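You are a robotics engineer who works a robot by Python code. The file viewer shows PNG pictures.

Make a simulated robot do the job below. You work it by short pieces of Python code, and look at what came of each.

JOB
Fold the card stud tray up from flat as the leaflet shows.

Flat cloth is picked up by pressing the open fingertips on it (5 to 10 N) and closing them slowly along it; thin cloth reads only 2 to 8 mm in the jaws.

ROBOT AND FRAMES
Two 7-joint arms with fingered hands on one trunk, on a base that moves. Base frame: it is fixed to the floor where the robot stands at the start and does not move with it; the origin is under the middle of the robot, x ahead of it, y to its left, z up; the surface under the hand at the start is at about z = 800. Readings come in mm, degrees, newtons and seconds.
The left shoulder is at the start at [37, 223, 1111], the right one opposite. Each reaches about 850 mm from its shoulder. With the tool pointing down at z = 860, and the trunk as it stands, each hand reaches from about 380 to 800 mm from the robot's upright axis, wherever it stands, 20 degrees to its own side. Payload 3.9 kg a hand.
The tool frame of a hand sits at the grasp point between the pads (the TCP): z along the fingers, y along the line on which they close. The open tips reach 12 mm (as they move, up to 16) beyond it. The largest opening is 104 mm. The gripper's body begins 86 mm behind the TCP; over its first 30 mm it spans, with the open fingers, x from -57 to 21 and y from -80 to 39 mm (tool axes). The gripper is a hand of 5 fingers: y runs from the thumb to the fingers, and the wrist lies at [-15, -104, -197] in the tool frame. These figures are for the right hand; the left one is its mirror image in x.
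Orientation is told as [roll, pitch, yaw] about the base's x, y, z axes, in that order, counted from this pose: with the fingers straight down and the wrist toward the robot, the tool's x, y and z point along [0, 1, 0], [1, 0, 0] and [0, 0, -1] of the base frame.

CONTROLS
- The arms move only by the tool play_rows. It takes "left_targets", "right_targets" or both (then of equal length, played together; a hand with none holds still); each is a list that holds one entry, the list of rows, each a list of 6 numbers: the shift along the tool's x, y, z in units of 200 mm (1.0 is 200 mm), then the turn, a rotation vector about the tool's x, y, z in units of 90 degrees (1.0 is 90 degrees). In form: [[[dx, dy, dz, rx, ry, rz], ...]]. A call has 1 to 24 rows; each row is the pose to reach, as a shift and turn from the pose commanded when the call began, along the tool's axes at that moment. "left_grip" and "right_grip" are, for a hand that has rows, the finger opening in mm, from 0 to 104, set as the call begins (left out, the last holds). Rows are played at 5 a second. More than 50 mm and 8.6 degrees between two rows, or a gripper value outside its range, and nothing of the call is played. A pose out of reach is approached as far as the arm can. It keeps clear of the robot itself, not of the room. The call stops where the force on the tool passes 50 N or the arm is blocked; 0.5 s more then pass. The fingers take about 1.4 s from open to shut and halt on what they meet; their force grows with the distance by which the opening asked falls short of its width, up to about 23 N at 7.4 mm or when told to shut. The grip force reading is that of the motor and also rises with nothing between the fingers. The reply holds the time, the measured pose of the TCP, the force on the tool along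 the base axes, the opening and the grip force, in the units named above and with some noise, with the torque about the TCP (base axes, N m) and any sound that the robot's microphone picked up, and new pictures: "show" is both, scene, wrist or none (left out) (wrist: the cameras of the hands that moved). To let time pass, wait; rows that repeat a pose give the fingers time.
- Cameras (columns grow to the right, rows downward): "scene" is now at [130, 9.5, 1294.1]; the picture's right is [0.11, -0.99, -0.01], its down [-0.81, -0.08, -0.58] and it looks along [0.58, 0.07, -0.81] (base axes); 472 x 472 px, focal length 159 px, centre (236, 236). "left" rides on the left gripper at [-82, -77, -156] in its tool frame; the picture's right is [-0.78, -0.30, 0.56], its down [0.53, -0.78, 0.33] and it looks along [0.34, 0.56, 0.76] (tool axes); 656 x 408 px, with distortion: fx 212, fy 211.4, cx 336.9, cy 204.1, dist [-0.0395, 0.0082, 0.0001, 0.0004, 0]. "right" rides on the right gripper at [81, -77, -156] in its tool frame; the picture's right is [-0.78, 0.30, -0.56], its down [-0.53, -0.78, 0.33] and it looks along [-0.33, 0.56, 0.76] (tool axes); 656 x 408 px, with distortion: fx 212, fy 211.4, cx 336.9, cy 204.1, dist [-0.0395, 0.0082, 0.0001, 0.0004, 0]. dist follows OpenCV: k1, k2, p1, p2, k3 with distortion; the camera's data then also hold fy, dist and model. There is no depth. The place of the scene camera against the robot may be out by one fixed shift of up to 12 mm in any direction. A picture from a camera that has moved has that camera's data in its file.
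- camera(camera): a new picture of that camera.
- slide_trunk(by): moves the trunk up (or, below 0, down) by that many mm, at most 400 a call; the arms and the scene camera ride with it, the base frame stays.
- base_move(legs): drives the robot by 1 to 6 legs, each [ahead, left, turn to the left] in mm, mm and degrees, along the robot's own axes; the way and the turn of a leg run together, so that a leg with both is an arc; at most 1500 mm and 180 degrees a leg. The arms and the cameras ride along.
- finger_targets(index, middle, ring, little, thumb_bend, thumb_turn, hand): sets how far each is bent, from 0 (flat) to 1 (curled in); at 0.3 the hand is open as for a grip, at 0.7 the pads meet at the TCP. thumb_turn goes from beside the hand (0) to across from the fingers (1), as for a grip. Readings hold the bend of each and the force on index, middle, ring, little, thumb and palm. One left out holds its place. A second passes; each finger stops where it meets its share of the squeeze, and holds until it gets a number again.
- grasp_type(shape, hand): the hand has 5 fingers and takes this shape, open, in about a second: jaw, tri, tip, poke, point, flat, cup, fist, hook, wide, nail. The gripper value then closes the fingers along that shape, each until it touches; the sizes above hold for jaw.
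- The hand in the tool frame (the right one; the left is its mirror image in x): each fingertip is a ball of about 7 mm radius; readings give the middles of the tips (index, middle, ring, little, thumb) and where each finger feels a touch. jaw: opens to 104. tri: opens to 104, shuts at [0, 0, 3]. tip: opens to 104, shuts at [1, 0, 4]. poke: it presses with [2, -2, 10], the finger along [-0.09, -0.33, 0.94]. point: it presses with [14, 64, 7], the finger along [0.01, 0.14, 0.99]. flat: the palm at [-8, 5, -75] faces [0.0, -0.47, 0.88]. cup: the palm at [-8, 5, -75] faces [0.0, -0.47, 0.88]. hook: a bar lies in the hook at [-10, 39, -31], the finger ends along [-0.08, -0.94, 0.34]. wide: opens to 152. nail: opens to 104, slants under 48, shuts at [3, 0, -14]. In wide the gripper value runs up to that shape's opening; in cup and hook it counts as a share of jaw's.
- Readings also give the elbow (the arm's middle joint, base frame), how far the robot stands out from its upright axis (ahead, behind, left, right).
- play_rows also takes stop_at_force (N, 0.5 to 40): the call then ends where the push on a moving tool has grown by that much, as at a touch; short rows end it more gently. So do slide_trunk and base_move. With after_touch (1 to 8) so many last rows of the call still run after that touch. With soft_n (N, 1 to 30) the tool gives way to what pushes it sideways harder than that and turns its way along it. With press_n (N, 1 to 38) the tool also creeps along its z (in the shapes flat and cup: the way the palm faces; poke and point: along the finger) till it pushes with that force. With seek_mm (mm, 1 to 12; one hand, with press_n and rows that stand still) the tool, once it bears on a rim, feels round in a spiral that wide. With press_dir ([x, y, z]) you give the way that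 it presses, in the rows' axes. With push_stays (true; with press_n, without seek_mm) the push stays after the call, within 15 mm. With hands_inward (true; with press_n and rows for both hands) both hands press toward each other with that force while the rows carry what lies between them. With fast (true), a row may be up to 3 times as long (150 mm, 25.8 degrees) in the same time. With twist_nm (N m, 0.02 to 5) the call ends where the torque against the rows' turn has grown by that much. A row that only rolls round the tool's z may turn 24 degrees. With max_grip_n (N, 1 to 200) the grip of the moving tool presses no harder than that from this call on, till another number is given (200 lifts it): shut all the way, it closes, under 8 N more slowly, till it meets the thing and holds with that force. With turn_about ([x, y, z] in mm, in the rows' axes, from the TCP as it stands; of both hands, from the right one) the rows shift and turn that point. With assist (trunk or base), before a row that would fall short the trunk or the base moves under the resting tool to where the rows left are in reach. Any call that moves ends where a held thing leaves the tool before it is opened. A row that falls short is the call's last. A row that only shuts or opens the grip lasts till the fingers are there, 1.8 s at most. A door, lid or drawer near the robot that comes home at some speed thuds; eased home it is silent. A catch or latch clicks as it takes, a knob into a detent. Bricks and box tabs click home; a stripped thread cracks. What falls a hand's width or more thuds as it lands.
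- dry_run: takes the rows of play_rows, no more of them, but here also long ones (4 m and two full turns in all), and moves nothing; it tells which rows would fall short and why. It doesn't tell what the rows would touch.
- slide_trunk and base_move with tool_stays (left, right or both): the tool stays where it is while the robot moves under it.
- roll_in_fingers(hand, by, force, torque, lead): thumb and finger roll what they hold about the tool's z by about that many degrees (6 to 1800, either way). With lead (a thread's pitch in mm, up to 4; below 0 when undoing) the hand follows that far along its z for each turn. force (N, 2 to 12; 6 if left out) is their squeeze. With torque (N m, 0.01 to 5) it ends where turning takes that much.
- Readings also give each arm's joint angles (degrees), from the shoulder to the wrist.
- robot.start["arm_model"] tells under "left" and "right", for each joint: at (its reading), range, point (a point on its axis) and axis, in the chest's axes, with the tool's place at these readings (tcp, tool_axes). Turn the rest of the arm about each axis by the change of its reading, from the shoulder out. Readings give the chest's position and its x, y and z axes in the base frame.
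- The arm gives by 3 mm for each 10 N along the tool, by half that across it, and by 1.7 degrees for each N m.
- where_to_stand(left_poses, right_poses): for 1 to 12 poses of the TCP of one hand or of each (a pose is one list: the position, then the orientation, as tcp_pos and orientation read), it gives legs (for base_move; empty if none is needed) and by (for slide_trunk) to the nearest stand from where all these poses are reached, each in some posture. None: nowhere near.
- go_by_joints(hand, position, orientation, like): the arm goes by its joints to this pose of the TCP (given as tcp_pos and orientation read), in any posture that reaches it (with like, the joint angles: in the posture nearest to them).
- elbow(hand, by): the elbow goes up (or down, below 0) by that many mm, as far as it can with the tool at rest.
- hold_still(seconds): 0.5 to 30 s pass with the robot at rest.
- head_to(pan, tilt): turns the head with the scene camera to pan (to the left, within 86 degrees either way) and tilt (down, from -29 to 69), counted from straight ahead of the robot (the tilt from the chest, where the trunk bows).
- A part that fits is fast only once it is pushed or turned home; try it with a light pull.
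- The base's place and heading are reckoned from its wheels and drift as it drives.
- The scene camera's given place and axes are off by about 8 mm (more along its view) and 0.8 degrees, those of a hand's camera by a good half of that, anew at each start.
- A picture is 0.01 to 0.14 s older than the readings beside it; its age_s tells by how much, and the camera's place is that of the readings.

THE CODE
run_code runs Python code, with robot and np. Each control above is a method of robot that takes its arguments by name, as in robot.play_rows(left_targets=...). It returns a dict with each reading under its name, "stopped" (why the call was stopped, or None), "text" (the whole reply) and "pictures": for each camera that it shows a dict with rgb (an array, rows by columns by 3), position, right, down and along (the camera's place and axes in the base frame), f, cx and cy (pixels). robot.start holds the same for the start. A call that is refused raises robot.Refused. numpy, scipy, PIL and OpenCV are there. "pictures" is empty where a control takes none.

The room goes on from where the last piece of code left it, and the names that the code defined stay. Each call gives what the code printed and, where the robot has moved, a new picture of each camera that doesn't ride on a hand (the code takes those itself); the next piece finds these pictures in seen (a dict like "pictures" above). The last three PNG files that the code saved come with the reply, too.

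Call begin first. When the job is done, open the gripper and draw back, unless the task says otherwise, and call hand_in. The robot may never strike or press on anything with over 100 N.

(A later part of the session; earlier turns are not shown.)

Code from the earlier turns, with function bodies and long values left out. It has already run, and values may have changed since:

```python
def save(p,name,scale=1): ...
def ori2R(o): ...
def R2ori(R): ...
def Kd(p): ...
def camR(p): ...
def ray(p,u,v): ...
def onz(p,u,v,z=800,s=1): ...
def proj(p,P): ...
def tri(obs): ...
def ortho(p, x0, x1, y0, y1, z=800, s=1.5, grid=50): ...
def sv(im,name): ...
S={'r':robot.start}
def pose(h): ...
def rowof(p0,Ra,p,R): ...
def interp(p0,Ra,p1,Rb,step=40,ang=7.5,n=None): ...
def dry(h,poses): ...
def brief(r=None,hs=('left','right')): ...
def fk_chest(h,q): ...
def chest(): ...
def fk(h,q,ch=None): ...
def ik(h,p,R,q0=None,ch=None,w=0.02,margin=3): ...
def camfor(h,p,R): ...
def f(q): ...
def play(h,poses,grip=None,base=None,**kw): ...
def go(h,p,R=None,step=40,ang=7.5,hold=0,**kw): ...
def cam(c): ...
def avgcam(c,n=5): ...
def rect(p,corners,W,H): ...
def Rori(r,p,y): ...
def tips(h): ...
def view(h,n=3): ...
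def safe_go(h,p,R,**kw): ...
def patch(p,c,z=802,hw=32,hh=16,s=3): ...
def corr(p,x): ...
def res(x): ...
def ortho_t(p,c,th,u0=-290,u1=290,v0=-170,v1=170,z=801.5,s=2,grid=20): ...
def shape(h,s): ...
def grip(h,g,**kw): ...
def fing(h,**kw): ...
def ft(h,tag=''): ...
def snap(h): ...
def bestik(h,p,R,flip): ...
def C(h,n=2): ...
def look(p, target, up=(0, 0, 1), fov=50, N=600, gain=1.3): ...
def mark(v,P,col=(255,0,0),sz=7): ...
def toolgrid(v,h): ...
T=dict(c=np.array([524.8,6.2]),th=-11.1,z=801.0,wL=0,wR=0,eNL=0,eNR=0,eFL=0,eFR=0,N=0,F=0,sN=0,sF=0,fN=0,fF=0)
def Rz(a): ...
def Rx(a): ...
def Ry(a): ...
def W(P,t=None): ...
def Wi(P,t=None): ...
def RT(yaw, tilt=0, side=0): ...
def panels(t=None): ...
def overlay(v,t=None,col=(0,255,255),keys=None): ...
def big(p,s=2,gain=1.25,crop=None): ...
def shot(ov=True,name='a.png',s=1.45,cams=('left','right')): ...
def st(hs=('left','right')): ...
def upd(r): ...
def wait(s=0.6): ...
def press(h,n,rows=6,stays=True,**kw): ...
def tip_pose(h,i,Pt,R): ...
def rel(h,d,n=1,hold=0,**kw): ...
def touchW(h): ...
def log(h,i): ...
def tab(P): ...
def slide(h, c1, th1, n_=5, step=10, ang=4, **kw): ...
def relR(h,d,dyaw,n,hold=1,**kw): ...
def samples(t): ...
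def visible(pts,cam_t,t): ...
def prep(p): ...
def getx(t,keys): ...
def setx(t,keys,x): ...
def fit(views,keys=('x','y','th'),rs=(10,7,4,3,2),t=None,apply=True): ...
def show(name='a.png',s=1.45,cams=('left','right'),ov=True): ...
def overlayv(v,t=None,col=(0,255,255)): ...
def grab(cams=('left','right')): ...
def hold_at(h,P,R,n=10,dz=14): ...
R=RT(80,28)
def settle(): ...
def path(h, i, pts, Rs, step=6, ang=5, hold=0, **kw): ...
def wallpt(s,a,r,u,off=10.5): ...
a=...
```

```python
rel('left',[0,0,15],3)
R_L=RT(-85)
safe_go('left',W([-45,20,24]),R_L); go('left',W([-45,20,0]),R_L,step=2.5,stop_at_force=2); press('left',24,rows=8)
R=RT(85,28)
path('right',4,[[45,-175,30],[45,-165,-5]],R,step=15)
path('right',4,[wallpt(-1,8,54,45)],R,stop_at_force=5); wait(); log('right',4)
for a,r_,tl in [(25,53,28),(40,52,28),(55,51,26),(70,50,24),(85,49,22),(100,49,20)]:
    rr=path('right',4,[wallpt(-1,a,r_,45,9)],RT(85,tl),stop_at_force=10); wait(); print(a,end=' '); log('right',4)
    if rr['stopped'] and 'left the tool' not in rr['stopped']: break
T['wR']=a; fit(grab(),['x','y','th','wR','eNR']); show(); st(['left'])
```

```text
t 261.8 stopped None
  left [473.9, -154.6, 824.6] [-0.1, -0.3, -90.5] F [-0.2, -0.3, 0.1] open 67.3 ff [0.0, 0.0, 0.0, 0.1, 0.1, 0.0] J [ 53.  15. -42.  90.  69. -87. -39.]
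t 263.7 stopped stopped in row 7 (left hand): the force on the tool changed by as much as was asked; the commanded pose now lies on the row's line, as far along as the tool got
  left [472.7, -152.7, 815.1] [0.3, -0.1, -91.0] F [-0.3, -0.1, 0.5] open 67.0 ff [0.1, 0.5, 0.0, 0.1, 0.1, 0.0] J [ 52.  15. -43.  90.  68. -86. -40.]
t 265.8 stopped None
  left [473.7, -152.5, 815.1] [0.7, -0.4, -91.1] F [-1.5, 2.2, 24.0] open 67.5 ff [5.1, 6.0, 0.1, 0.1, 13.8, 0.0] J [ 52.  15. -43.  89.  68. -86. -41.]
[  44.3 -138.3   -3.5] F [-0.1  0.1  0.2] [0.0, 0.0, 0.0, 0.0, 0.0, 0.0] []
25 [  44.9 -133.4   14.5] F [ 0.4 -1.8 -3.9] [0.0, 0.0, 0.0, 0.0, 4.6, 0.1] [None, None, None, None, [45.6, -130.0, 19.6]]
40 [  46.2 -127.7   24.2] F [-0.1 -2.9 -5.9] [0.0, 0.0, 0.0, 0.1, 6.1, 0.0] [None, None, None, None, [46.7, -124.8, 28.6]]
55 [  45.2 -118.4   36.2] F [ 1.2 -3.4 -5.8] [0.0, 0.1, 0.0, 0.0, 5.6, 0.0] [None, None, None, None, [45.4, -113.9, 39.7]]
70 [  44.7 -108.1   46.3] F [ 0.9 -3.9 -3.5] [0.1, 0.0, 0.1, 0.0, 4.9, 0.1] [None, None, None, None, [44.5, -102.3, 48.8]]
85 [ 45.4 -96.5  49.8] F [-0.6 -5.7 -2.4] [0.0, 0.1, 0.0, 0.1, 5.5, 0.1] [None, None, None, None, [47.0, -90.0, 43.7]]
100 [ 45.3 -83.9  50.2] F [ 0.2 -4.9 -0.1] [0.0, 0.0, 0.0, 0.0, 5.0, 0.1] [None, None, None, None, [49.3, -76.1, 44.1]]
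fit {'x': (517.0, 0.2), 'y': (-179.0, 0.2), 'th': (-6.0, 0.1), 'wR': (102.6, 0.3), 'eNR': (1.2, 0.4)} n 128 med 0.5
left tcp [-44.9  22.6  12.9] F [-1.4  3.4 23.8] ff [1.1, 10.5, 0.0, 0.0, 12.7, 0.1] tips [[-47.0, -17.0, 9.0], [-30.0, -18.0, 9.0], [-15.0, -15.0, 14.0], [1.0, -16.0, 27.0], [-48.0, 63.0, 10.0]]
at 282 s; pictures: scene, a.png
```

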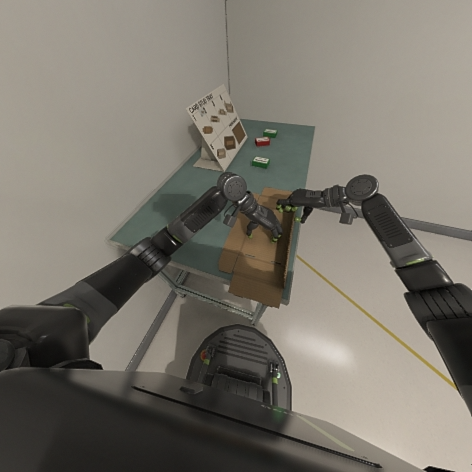

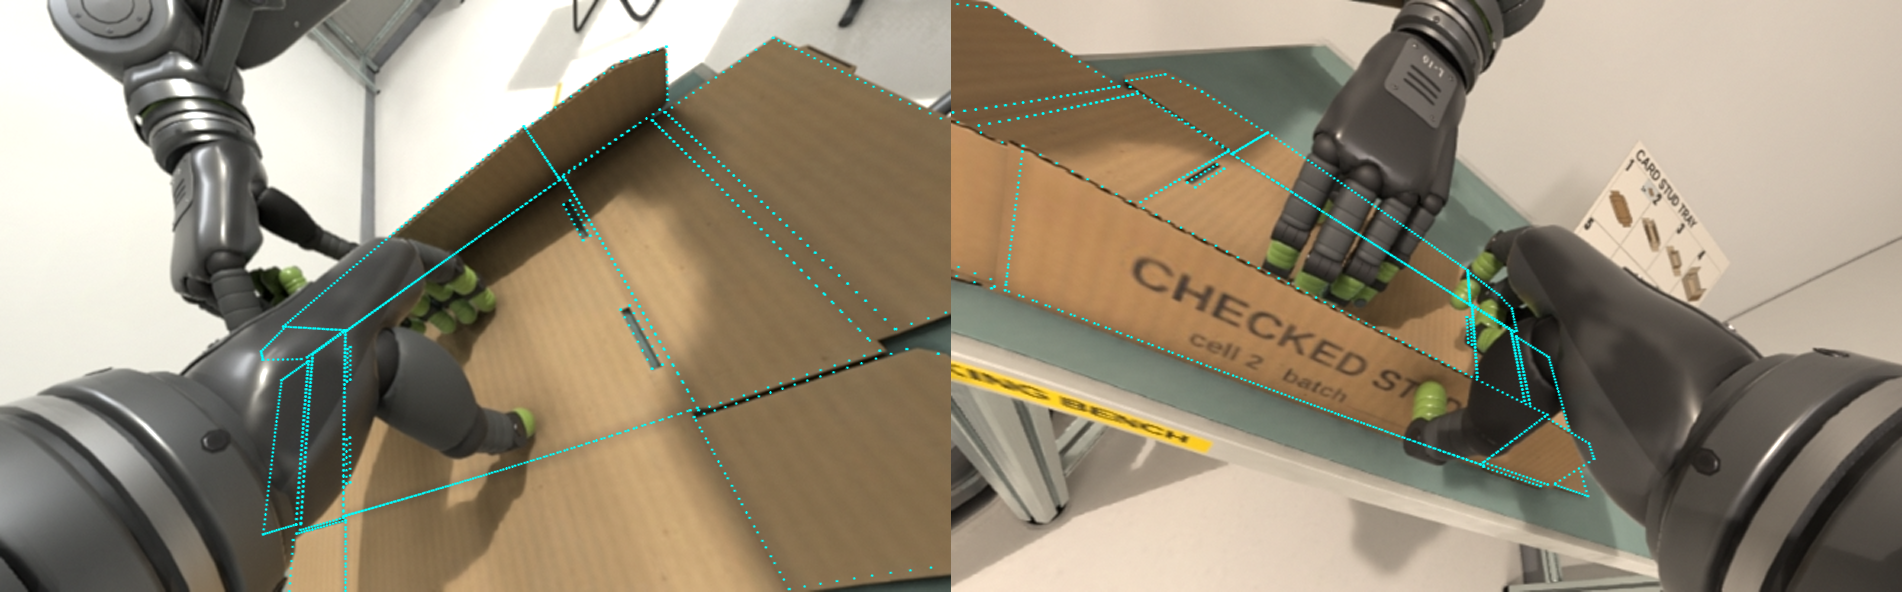

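```python
path('right',4,[wallpt(-1,a,49,45,9) for a in (85,70,55)]+[[45,-150,45]],RT(85,20))
wait(); T['wR']=78; fit(grab(),['wR','eNR'])
for s_ in (5,20):
    wait(s_); fit(grab(),['wR','eNR'],rs=(5,3,2))
show()
```

```text
fit {'wR': (67.4, 0.2), 'eNR': (0.4, 0.4)} n 124 med 0.53
fit {'wR': (67.4, 0.2), 'eNR': (0.0, 0.5)} n 118 med 1.0
fit {'wR': (67.3, 0.2), 'eNR': (0.5, 0.5)} n 118 med 1.0
at 312 s; pictures: scene, a.png
```

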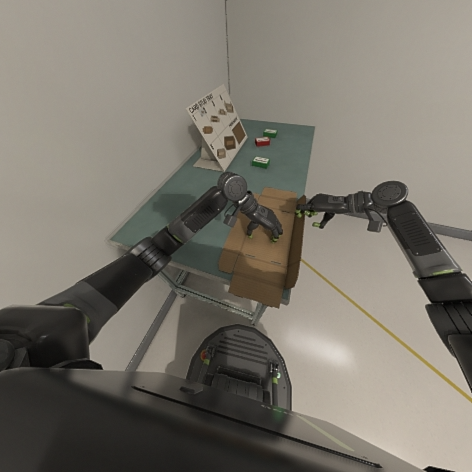

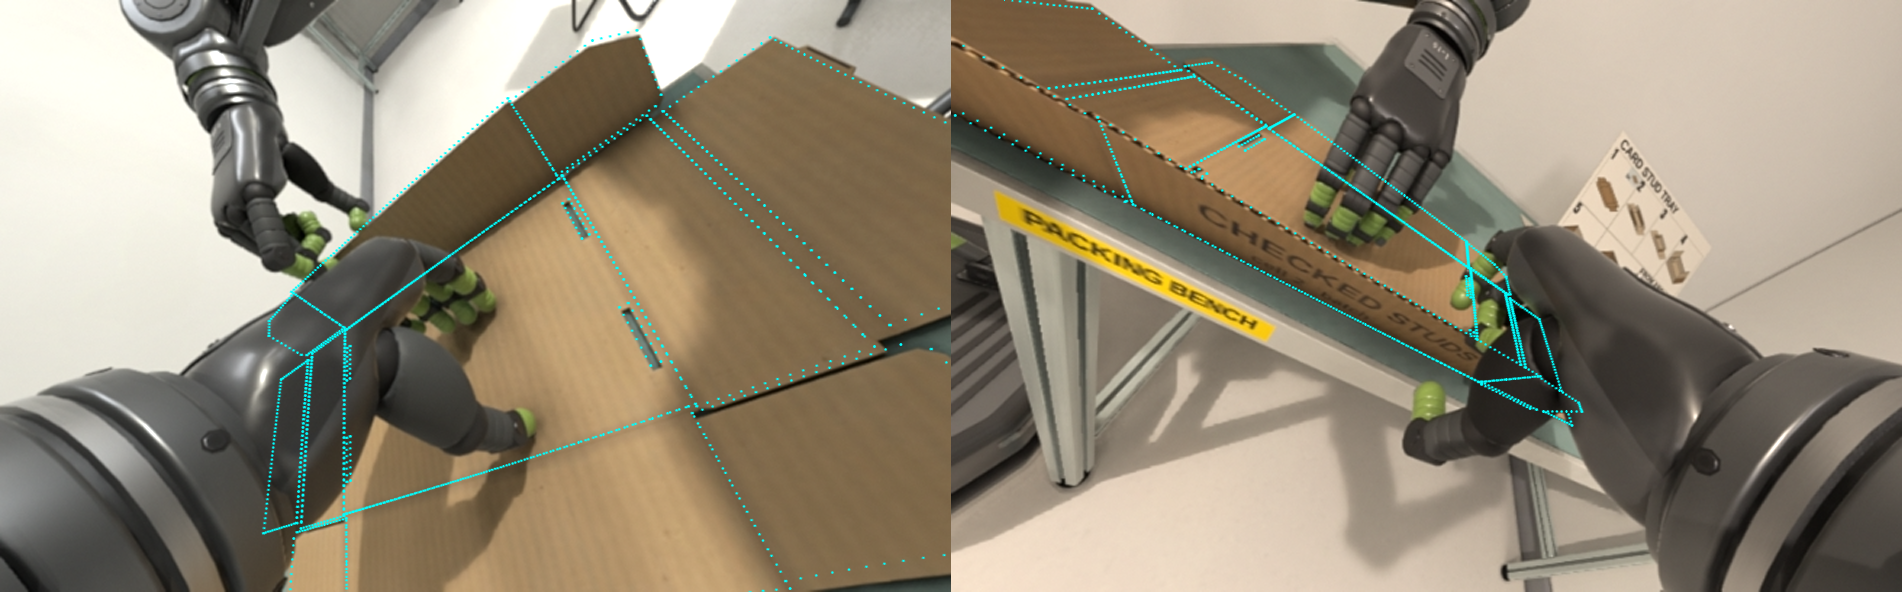

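```python
def overR(amax):
    path('right',4,[wallpt(-1,a,49,45,9) for a in (60,75,90,105,amax)],RT(85,20),stop_at_force=12); wait(); log('right',4)
    T['wR']=amax+2; fit(grab(),['x','y','th','wR','eNR']); show('b.png')
    path('right',4,[wallpt(-1,a,49,45,9) for a in (105,90,75,65)],RT(85,20))
    wait(); T['wR']=amax-35; fit(grab(),['x','y','th','wR','eNR']); show()
overR(120)
```

```text
[ 46.6 -68.5  47.8] F [ 0.3 -5.9  0.8] [0.1, 0.1, 0.0, 0.1, 5.4, 0.1] [None, None, None, None, [51.8, -62.3, 42.5]]
fit {'x': (516.7, 0.2), 'y': (-178.3, 0.2), 'th': (-6.1, 0.1), 'wR': (118.8, 0.3), 'eNR': (0.7, 0.3)} n 128 med 0.52
fit {'x': (517.4, 0.2), 'y': (-178.1, 0.2), 'th': (-5.9, 0.1), 'wR': (79.9, 0.3), 'eNR': (1.8, 0.7)} n 120 med 0.54
at 319 s; pictures: scene, b.png, a.png
```

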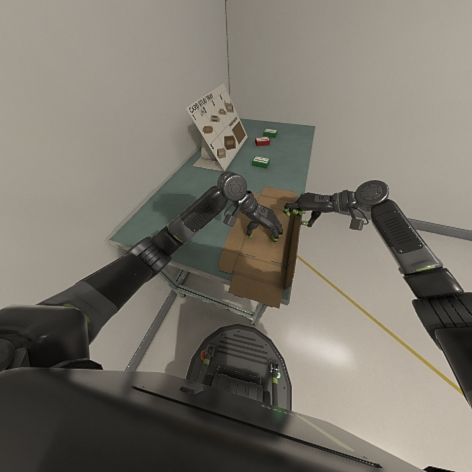

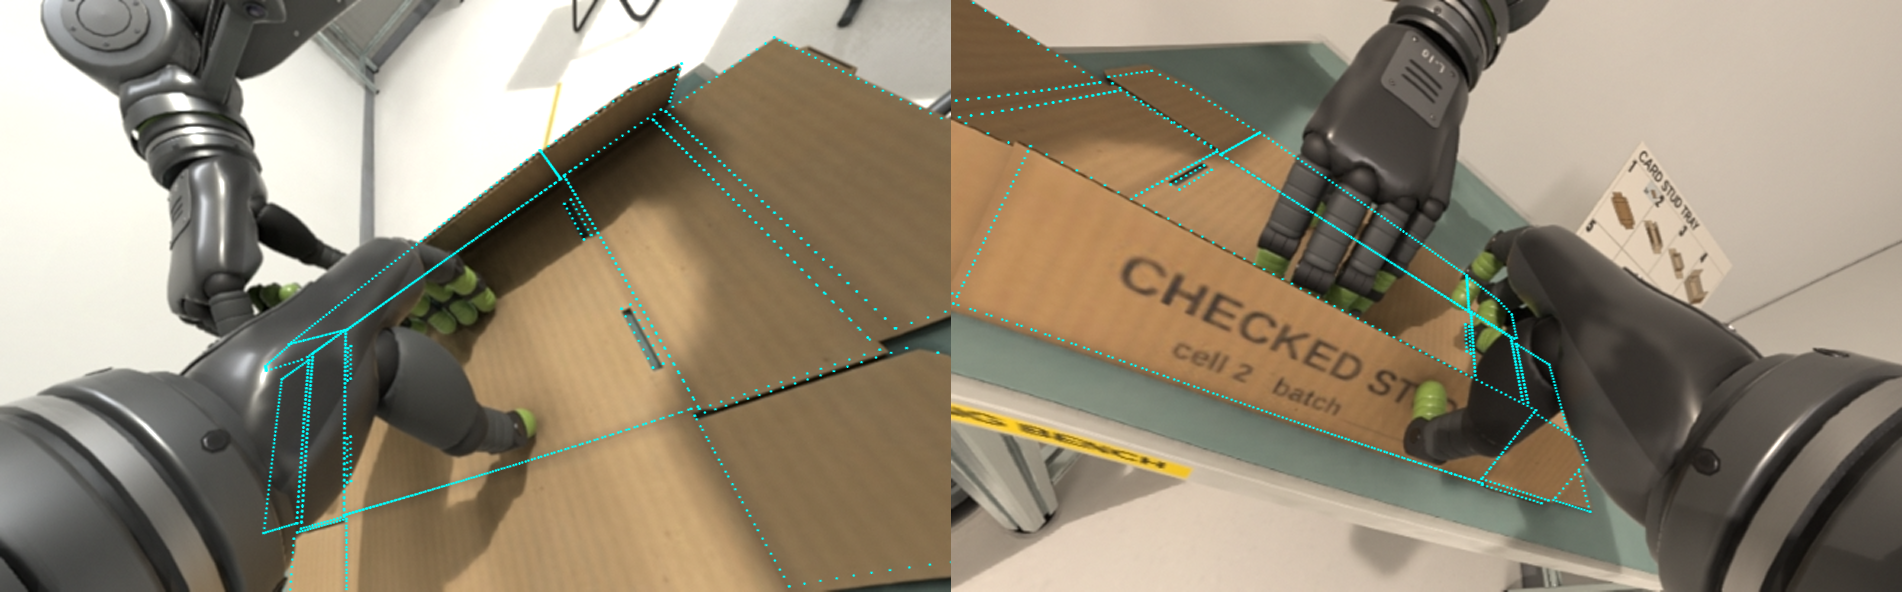

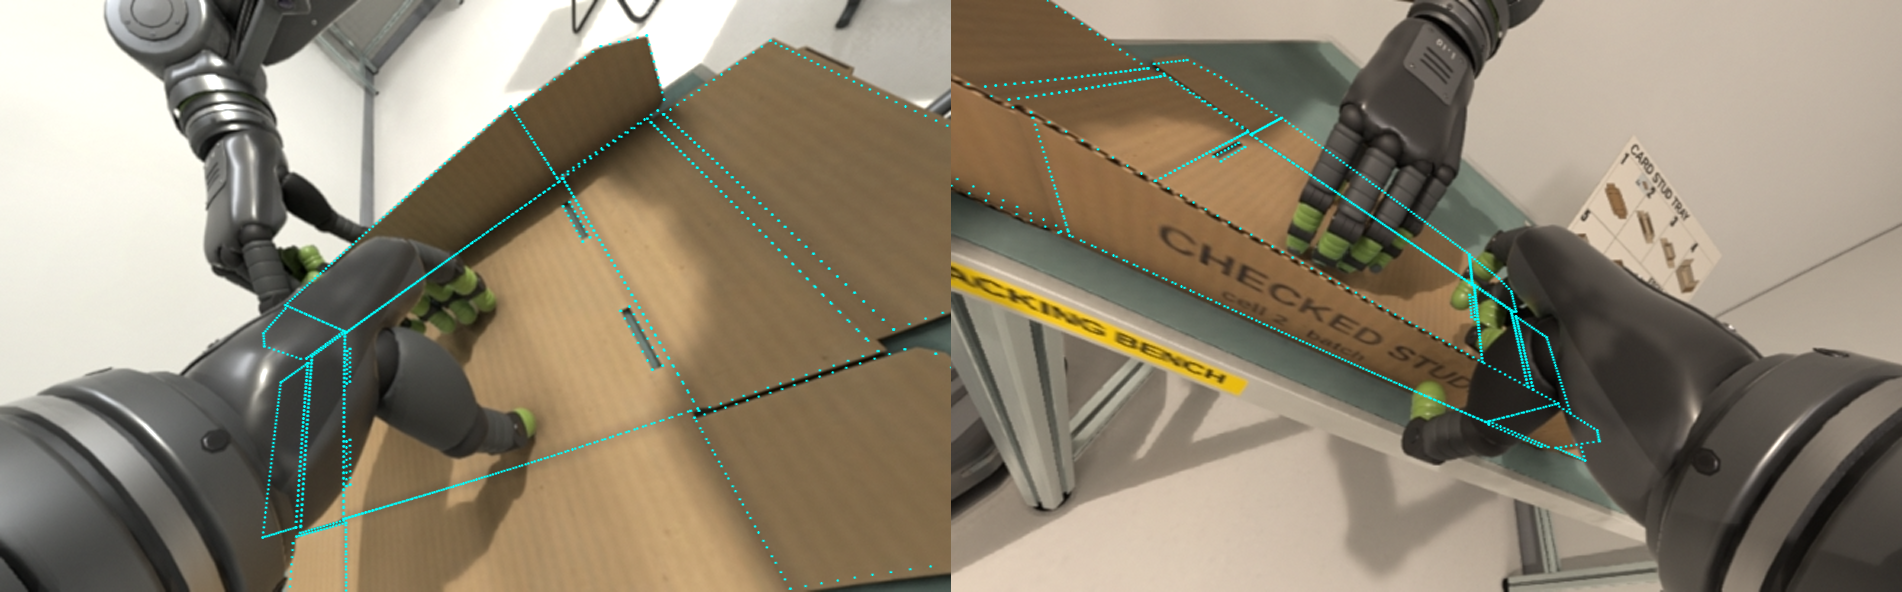

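```python
overR(131); st(['left'])
```

```text
[ 44.6 -60.3  46.2] F [ -0.7 -10.2   3.4] [0.1, 0.0, 0.0, 0.0, 10.4, 0.0] [None, None, None, None, [48.6, -53.4, 40.1]]
fit {'x': (516.4, 0.2), 'y': (-178.8, 0.2), 'th': (-5.8, 0.1), 'wR': (126.6, 0.3), 'eNR': (0.3, 0.3)} n 131 med 0.62
fit {'x': (517.5, 0.2), 'y': (-178.5, 0.2), 'th': (-5.7, 0.1), 'wR': (84.9, 0.3), 'eNR': (1.0, 0.6)} n 106 med 0.42
left tcp [-45.   21.8  13.8] F [-0.6  1.9 23.3] ff [0.2, 10.4, 0.1, 0.0, 12.8, 0.0] tips [[-48.0, -18.0, 10.0], [-31.0, -17.0, 10.0], [-15.0, -16.0, 14.0], [1.0, -17.0, 28.0], [-48.0, 62.0, 11.0]]
at 327 s; pictures: scene, b.png, a.png
```

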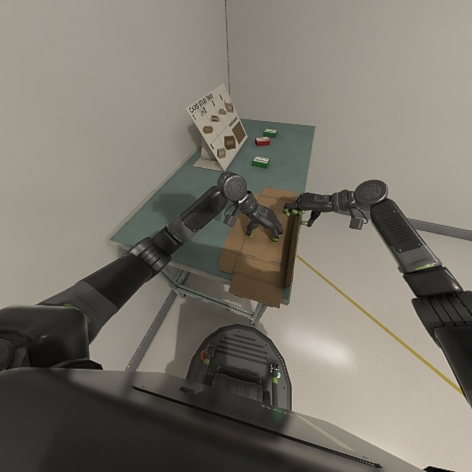

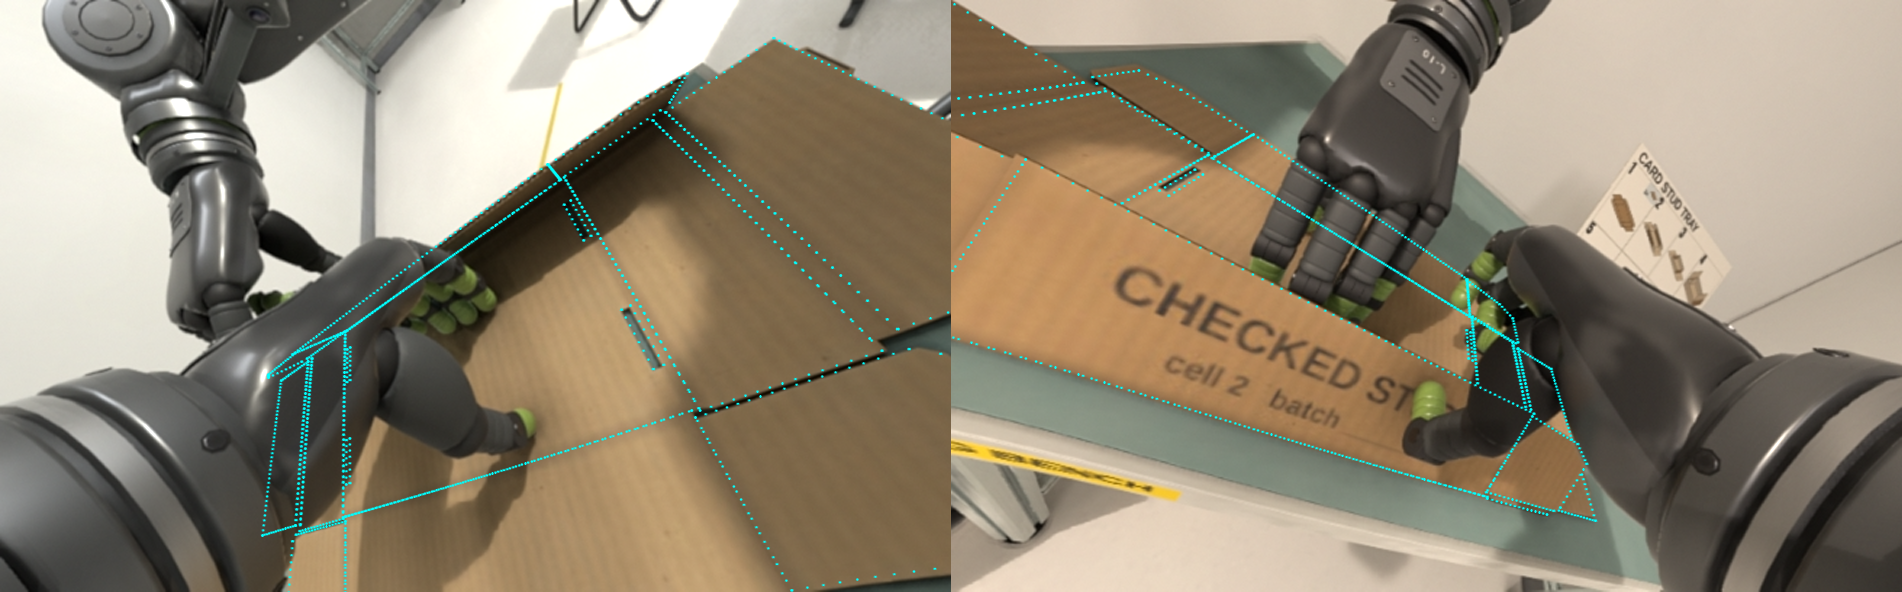

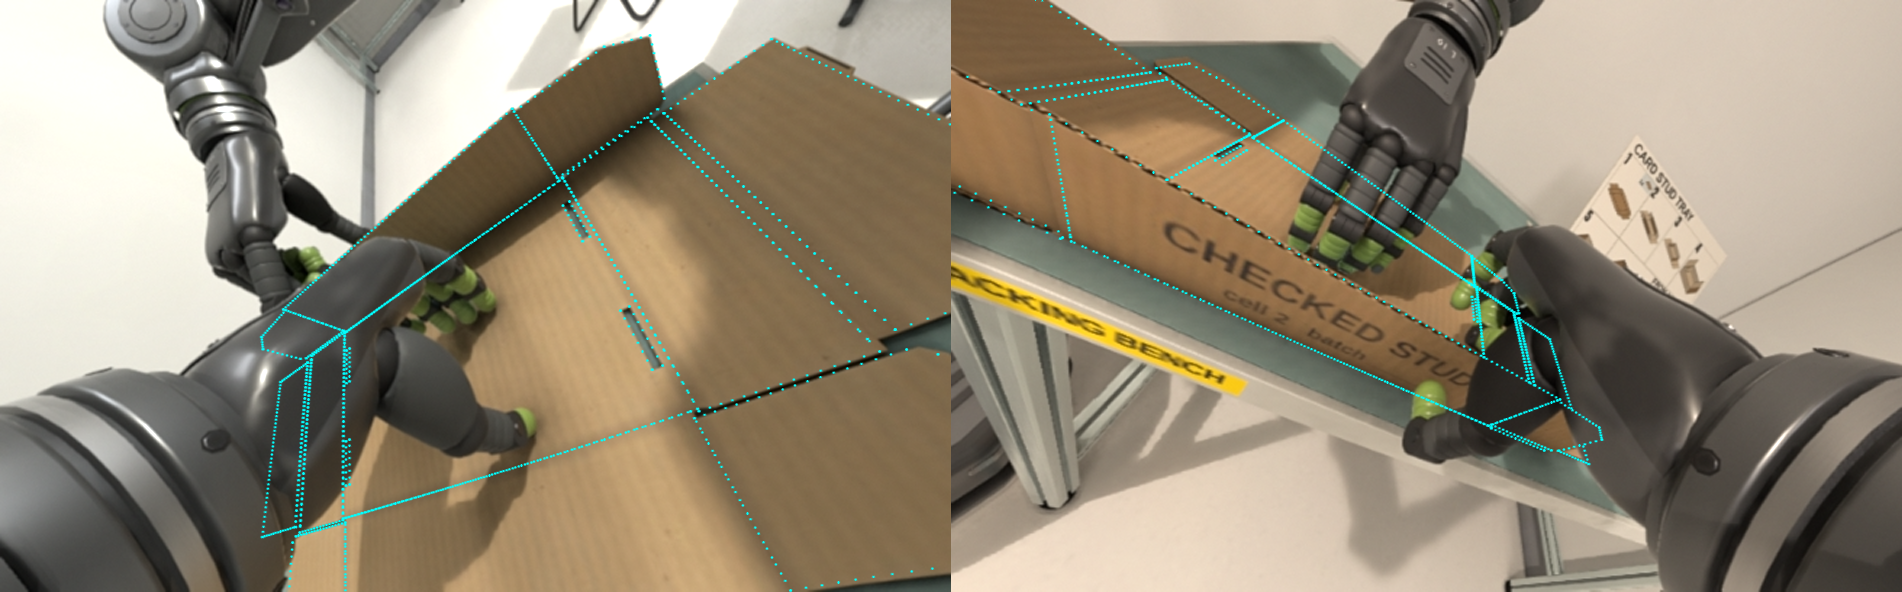

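```python
rel('left',[0,0,18],3); settle()
go('left',W([-45,32,24]),R_L); go('left',W([-45,32,0]),R_L,step=2.5,stop_at_force=2); press('left',24,rows=8)
path('right',4,[wallpt(-1,a,49,45,9) for a in (75,90,105,118)],RT(85,20),stop_at_force=12)
for a in (122,125,128,131,133):
    path('right',4,[wallpt(-1,a,49,45,9)],RT(85,20)); wait(); print(a,end=' '); log('right',4); print('   left',S['r']['left_mean force'],S['r']['left_finger forces'])
    if np.linalg.norm(S['r']['right_mean force'])>8.5: break
T['wR']=a-2; fit(grab(),['x','y','th','wR','eNR']); show('b.png')
path('right',4,[wallpt(-1,a,49,45,9) for a in (105,90,75,65)],RT(85,20))
wait(); T['wR']=87; fit(grab(),['x','y','th','wR','eNR'])
```

```text
t 329.4 stopped None
  left [478.1, -143.2, 823.9] [0.2, -0.1, -90.9] F [0.7, -0.3, -0.3] open 65.1 ff [0.0, 0.1, 0.0, 0.1, 0.0, 0.0] J [ 53.  16. -42.  90.  70. -87. -41.]
t 331.1 stopped stopped in row 6 (left hand): the force on the tool changed by as much as was asked; the commanded pose now lies on the row's line, as far along as the tool got
  left [475.5, -141.7, 814.8] [0.2, -0.1, -90.9] F [0.7, 0.0, 1.8] open 65.1 ff [0.0, 0.6, 0.0, 0.0, 0.1, 0.0] J [ 52.  16. -42.  90.  69. -86. -41.]
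t 333.2 stopped None
  left [475.7, -144.6, 814.6] [0.4, -0.2, -90.9] F [-2.9, 0.7, 23.6] open 67.5 ff [0.0, 11.1, 0.0, 0.1, 13.0, 0.0] J [ 52.  16. -42.  89.  69. -86. -42.]
122 [ 45.4 -65.3  47.9] F [-0.1 -4.6  1.3] [0.1, 0.0, 0.1, 0.1, 4.3, 0.0] [None, None, None, None, [49.2, -57.7, 42.2]]
   left [-0.93, 3.62, 24.72] [0.0, 10.8, 0.1, 0.1, 13.2, 0.0]
125 [ 46.8 -59.1  44.8] F [ 0.8 -4.5  1.7] [0.0, 0.0, 0.1, 0.0, 4.5, 0.1] [None, None, None, None, [50.6, -52.3, 39.1]]
   left [-0.62, 3.84, 22.62] [0.1, 12.9, 0.1, 0.0, 10.1, 0.0]
128 [ 43.5 -59.   43.5] F [ 1.6 -4.4  2.5] [0.1, 0.0, 0.1, 0.0, 4.5, 0.0] [None, None, None, None, [47.1, -52.2, 37.9]]
   left [-0.59, 3.0, 23.26] [0.0, 13.3, 0.2, 0.1, 9.7, 0.0]
131 [ 44.5 -57.2  43.3] F [ 0.7 -4.3  2.5] [0.1, 0.0, 0.0, 0.1, 4.6, 0.0] [None, None, None, None, [49.3, -51.0, 37.8]]
   left [-0.68, 2.97, 23.35] [0.1, 12.3, 0.1, 0.0, 10.8, 0.1]
133 [ 44.  -56.   43.9] F [-0.4 -5.4  2.2] [0.1, 0.0, 0.0, 0.0, 5.3, 0.1] [None, None, None, None, [47.6, -48.7, 38.1]]
   left [-1.0, 3.02, 23.18] [0.1, 11.6, 0.1, 0.0, 12.1, 0.1]
fit {'x': (515.5, 0.3), 'y': (-178.3, 0.2), 'th': (-5.8, 0.1), 'wR': (134.6, 0.3), 'eNR': (-1.5, 0.3)} n 138 med 0.55
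fit {'x': (516.0, 0.2), 'y': (-177.8, 0.3), 'th': (-5.6, 0.1), 'wR': (102.8, 0.4), 'eNR': (0.2, 0.5)} n 120 med 0.56
at 346 s; pictures: scene, b.png
```

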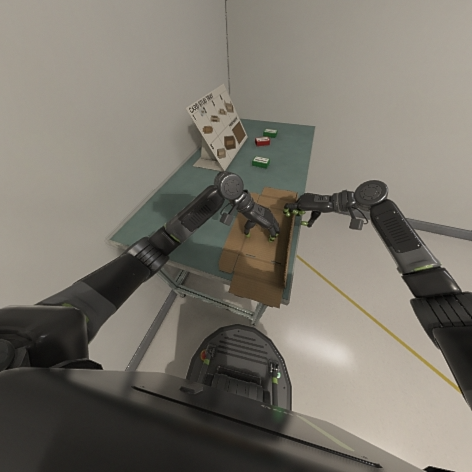

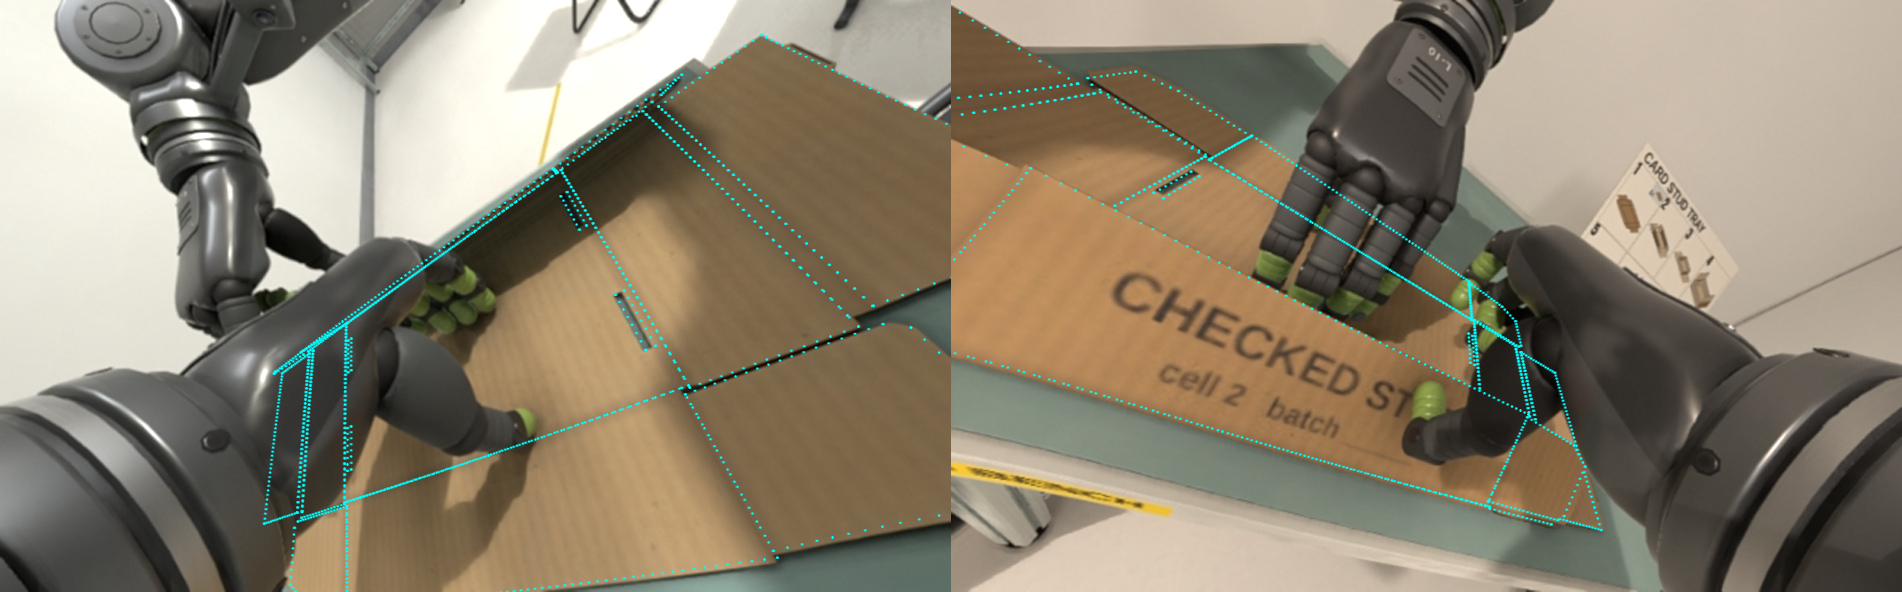

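```python
show('b.png'); st(['right'])
path('right',4,[[45,-112,95],[45,-170,110]],RT(85,20),step=12)
wait(); T['wR']=95; fit(grab(),['x','y','th','wR','eNR']); show()
```

```text
right tcp [ 47.4 -74.5  36.2] F [0.  0.1 0.9] ff [0.0, 0.6, 0.0, 0.0, 0.0, 0.0] tips [[50.0, -50.0, 59.0], [55.0, -95.0, 79.0], [71.0, -103.0, 85.0], [81.0, -107.0, 91.0], [44.0, -109.0, 39.0]]
fit {'x': (516.7, 0.2), 'y': (-177.9, 0.3), 'th': (-5.3, 0.1), 'wR': (103.3, 0.4), 'eNR': (-0.0, 0.5)} n 161 med 0.6
at 350 s; pictures: scene, b.png, a.png
```

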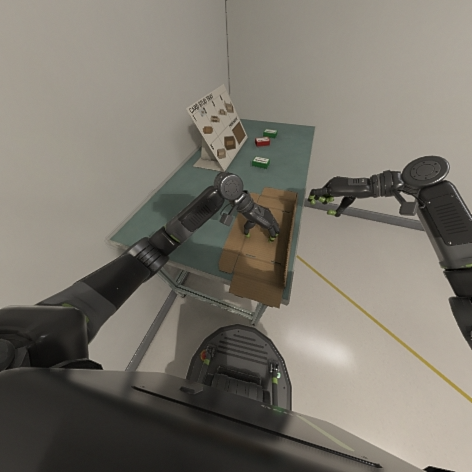

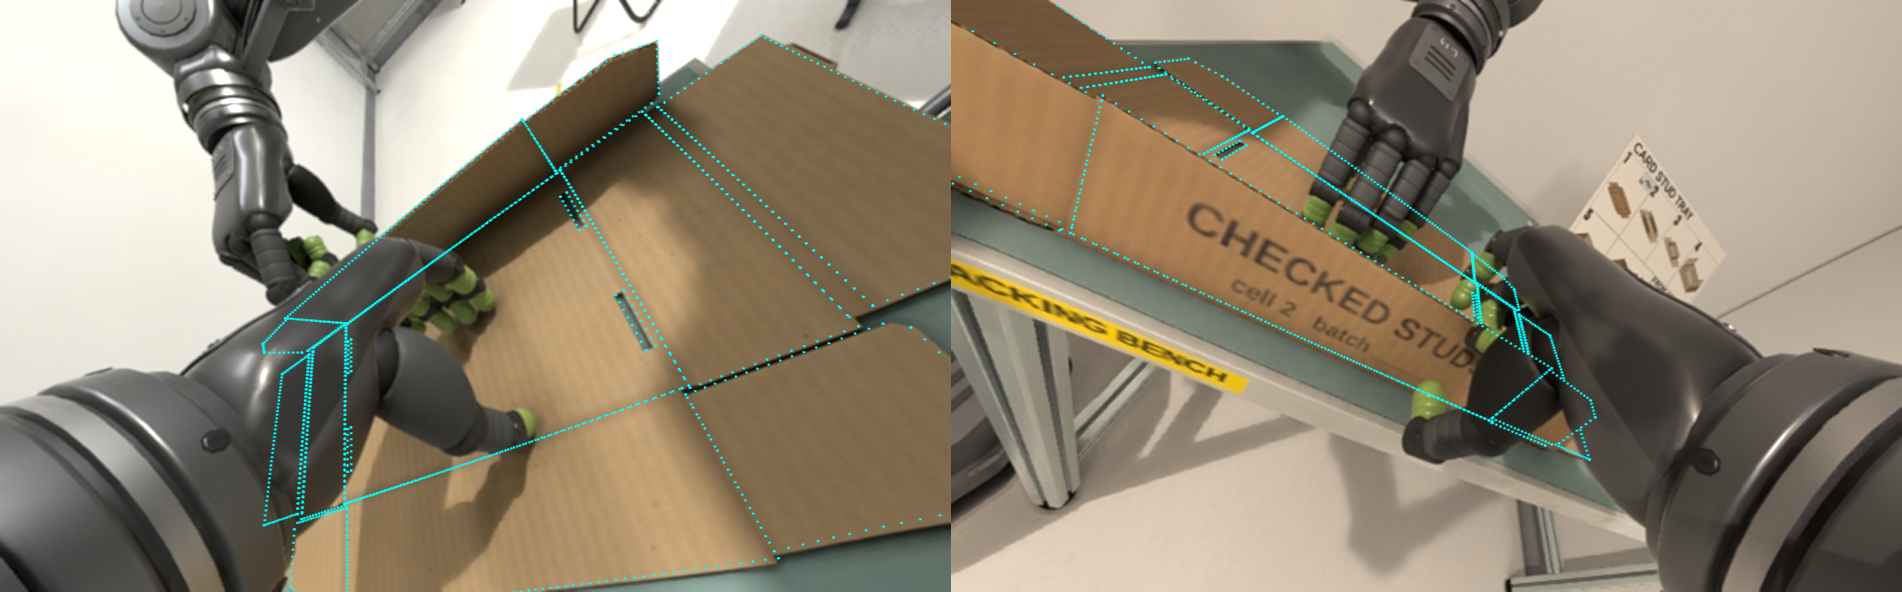

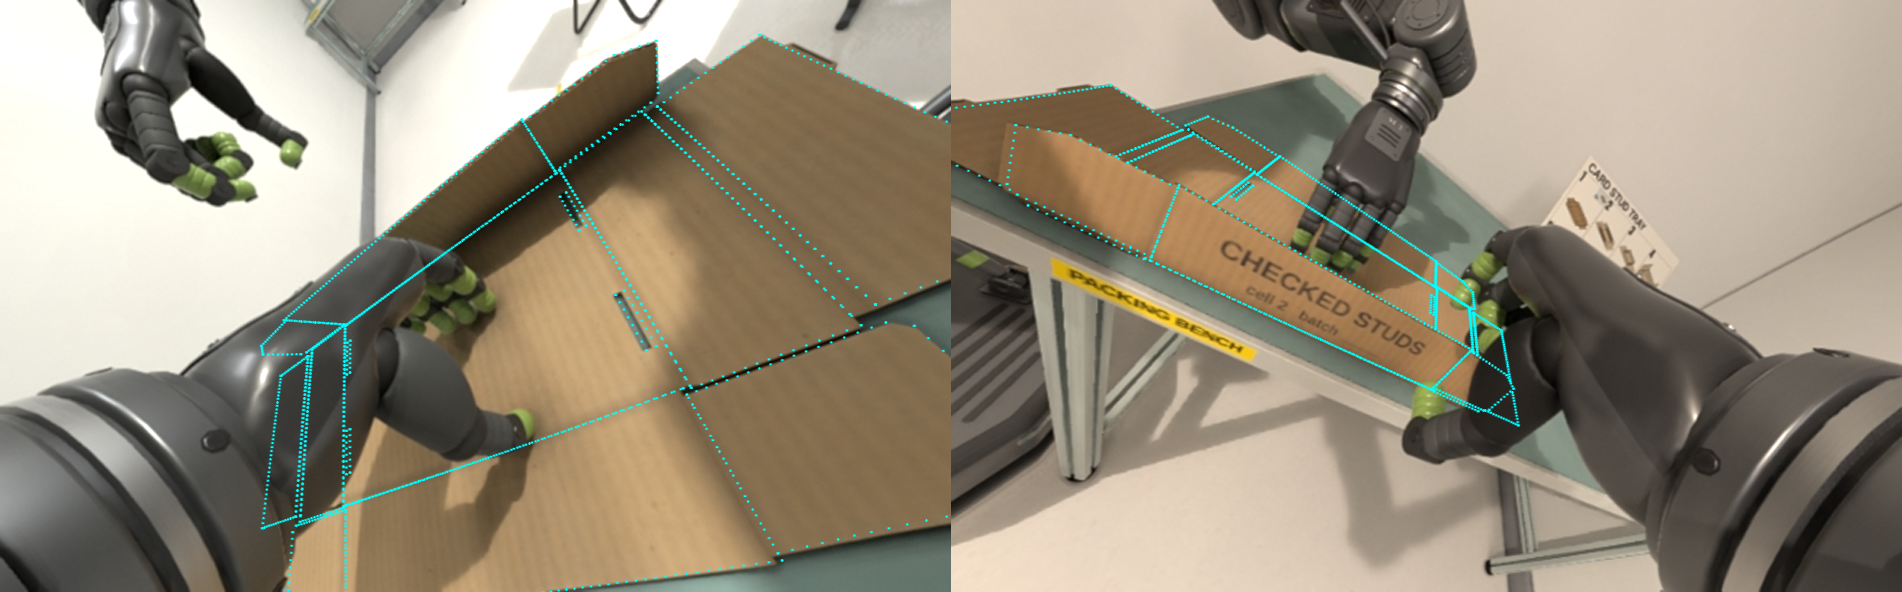

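```python
shape('right','jaw'); grip('right',50)
RR=RT(88,0)
path('right',1,[[62,-42,110],[62,-42,46]],RR,step=12,stop_at_force=3)
def backR(amin,hold=0.5):
    path('right',1,[wallpt(-1,a,46,62,-8.5) for a in (100,85,amin)],RR,stop_at_force=10); wait(hold); log('right',1)
    T['wR']=amin; fit(grab(),['wR','eNR']); show('b.png')
    path('right',1,[[62,-52,46]],RR); wait(); T['wR']=95; fit(grab(),['x','y','th','wR','eNR']); log('right',1); show()
backR(72,1.0)
```

```text
[ 62.4 -87.   46.9] F [0.5 1.9 0.1] [0.7, 1.4, 0.0, 0.0, 0.0, 0.0] [[44.8, -92.5, 45.4], [62.6, -91.9, 44.5], None, None, None]
fit {'wR': (75.8, 0.2), 'eNR': (-0.2, 0.5)} n 140 med 0.5
fit {'x': (518.0, 0.2), 'y': (-177.5, 0.3), 'th': (-5.4, 0.1), 'wR': (90.2, 0.3), 'eNR': (1.7, 0.5)} n 129 med 0.51
[ 60.4 -56.   45.7] F [-0.1 -0.1  0. ] [0.0, 0.1, 0.1, 0.2, 0.0, 0.0] []
at 365 s; pictures: scene, b.png, a.png
```

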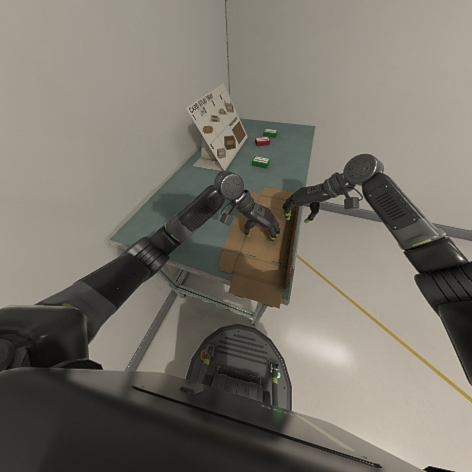

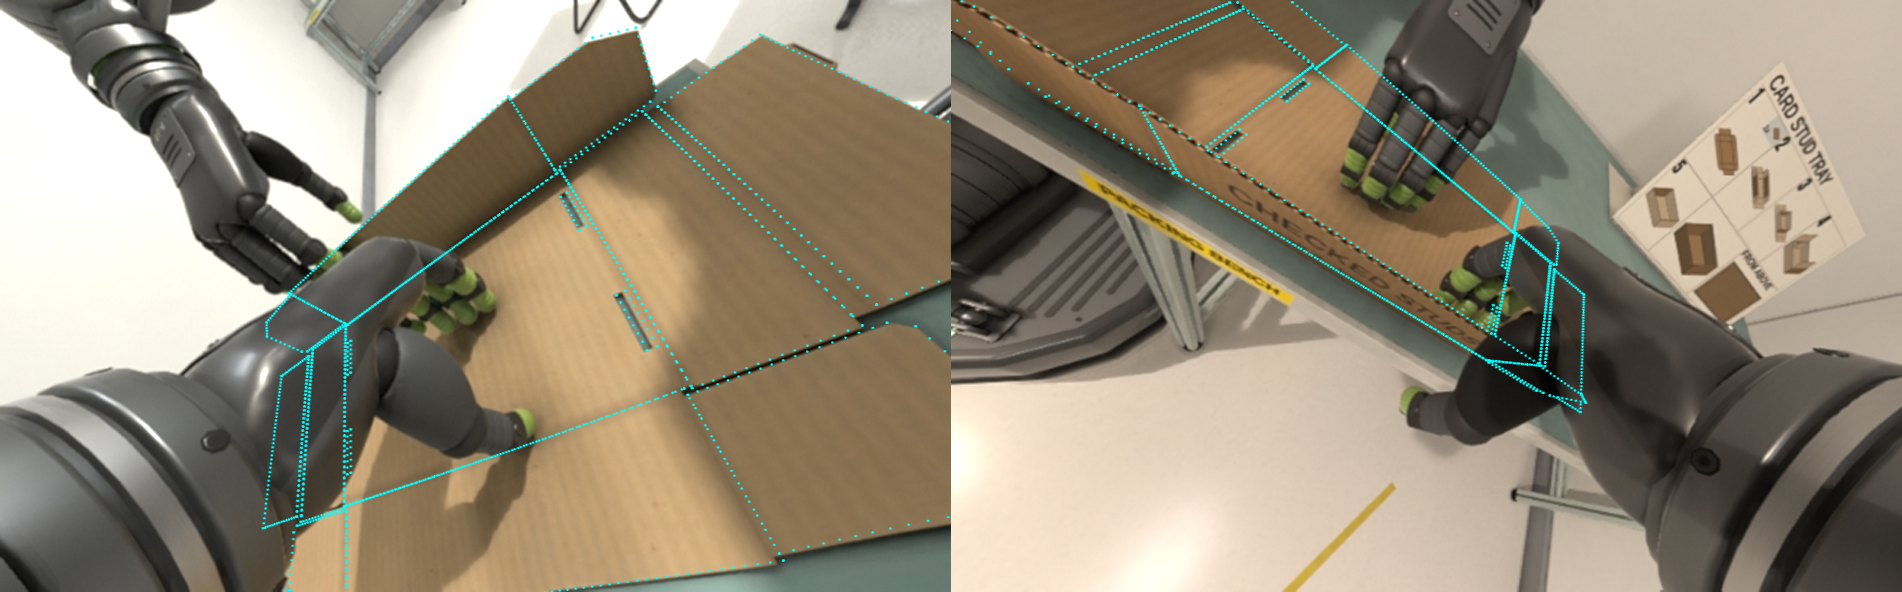

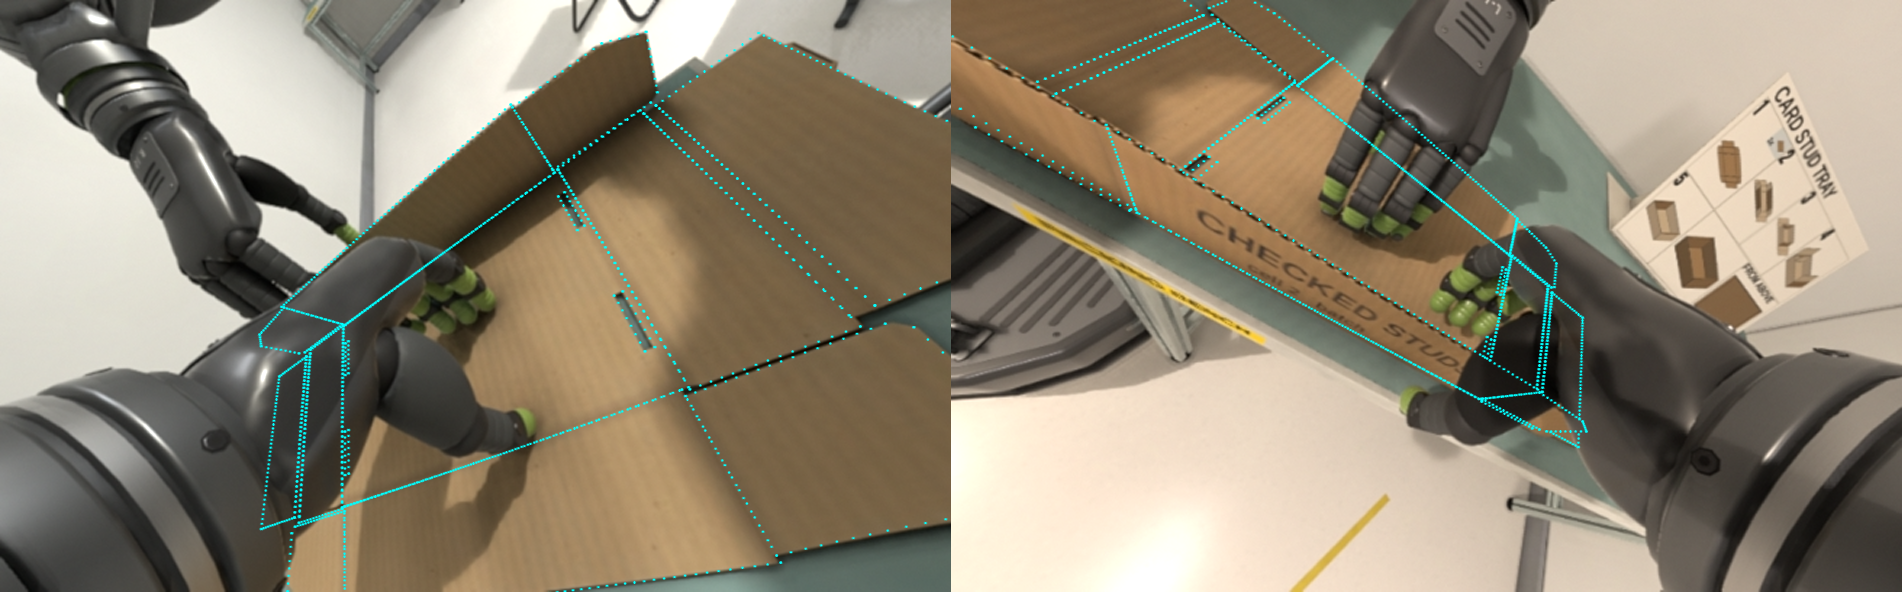

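```python
rel('left',[0,0,90],5)
safe_go('left',W([20,230,100]),RT(-85,20))
shape('left','nail'); grip('left',48)
RR=RT(90,0)
path('right',[0,0,0],[[-10,-82.5,50],[-10,-82.5,38]],RR,step=10,stop_at_force=3)
wait(); st(['right'])
r=grip('right',0,max_grip_n=10); wait(); st(['right']); print(r['right_opening'],r['right_grasp_force'])
fit(grab(),['x','y','th','wR','wL']); show()
```

```text
t 369.5 stopped None
  left [560.1, 50.0, 898.9] [0.3, -19.9, -90.3] F [0.4, 0.5, 1.0] open 66.6 ff [0.1, 0.1, 0.1, 0.0, 0.1, 0.0] J [ 60.  29. -21.  64.  94. -98. -70.]
right tcp [-13.4 -82.6  39.7] F [0.2 0.2 0.3] ff [0.0, 0.0, 0.1, 0.0, 0.1, 0.0] tips [[-19.0, -51.0, 36.0], [-3.0, -52.0, 37.0], [15.0, -50.0, 40.0], [29.0, -48.0, 52.0], [-13.0, -114.0, 37.0]]
right tcp [-13.4 -82.7  39.6] F [-0.1  0.2 -0.2] ff [6.2, 1.3, 0.2, 0.9, 8.7, 0.1] tips [[-18.0, -78.0, 36.0], [-2.0, -78.0, 37.0], [15.0, -79.0, 39.0], [30.0, -80.0, 52.0], [-14.0, -92.0, 38.0]]
0.3 10.4
fit {'x': (520.7, 0.3), 'y': (-182.3, 0.3), 'th': (-7.7, 0.1), 'wR': (90.0, 0.4), 'wL': (1.1, 0.3)} n 181 med 0.51
at 380 s; pictures: scene, a.png
```

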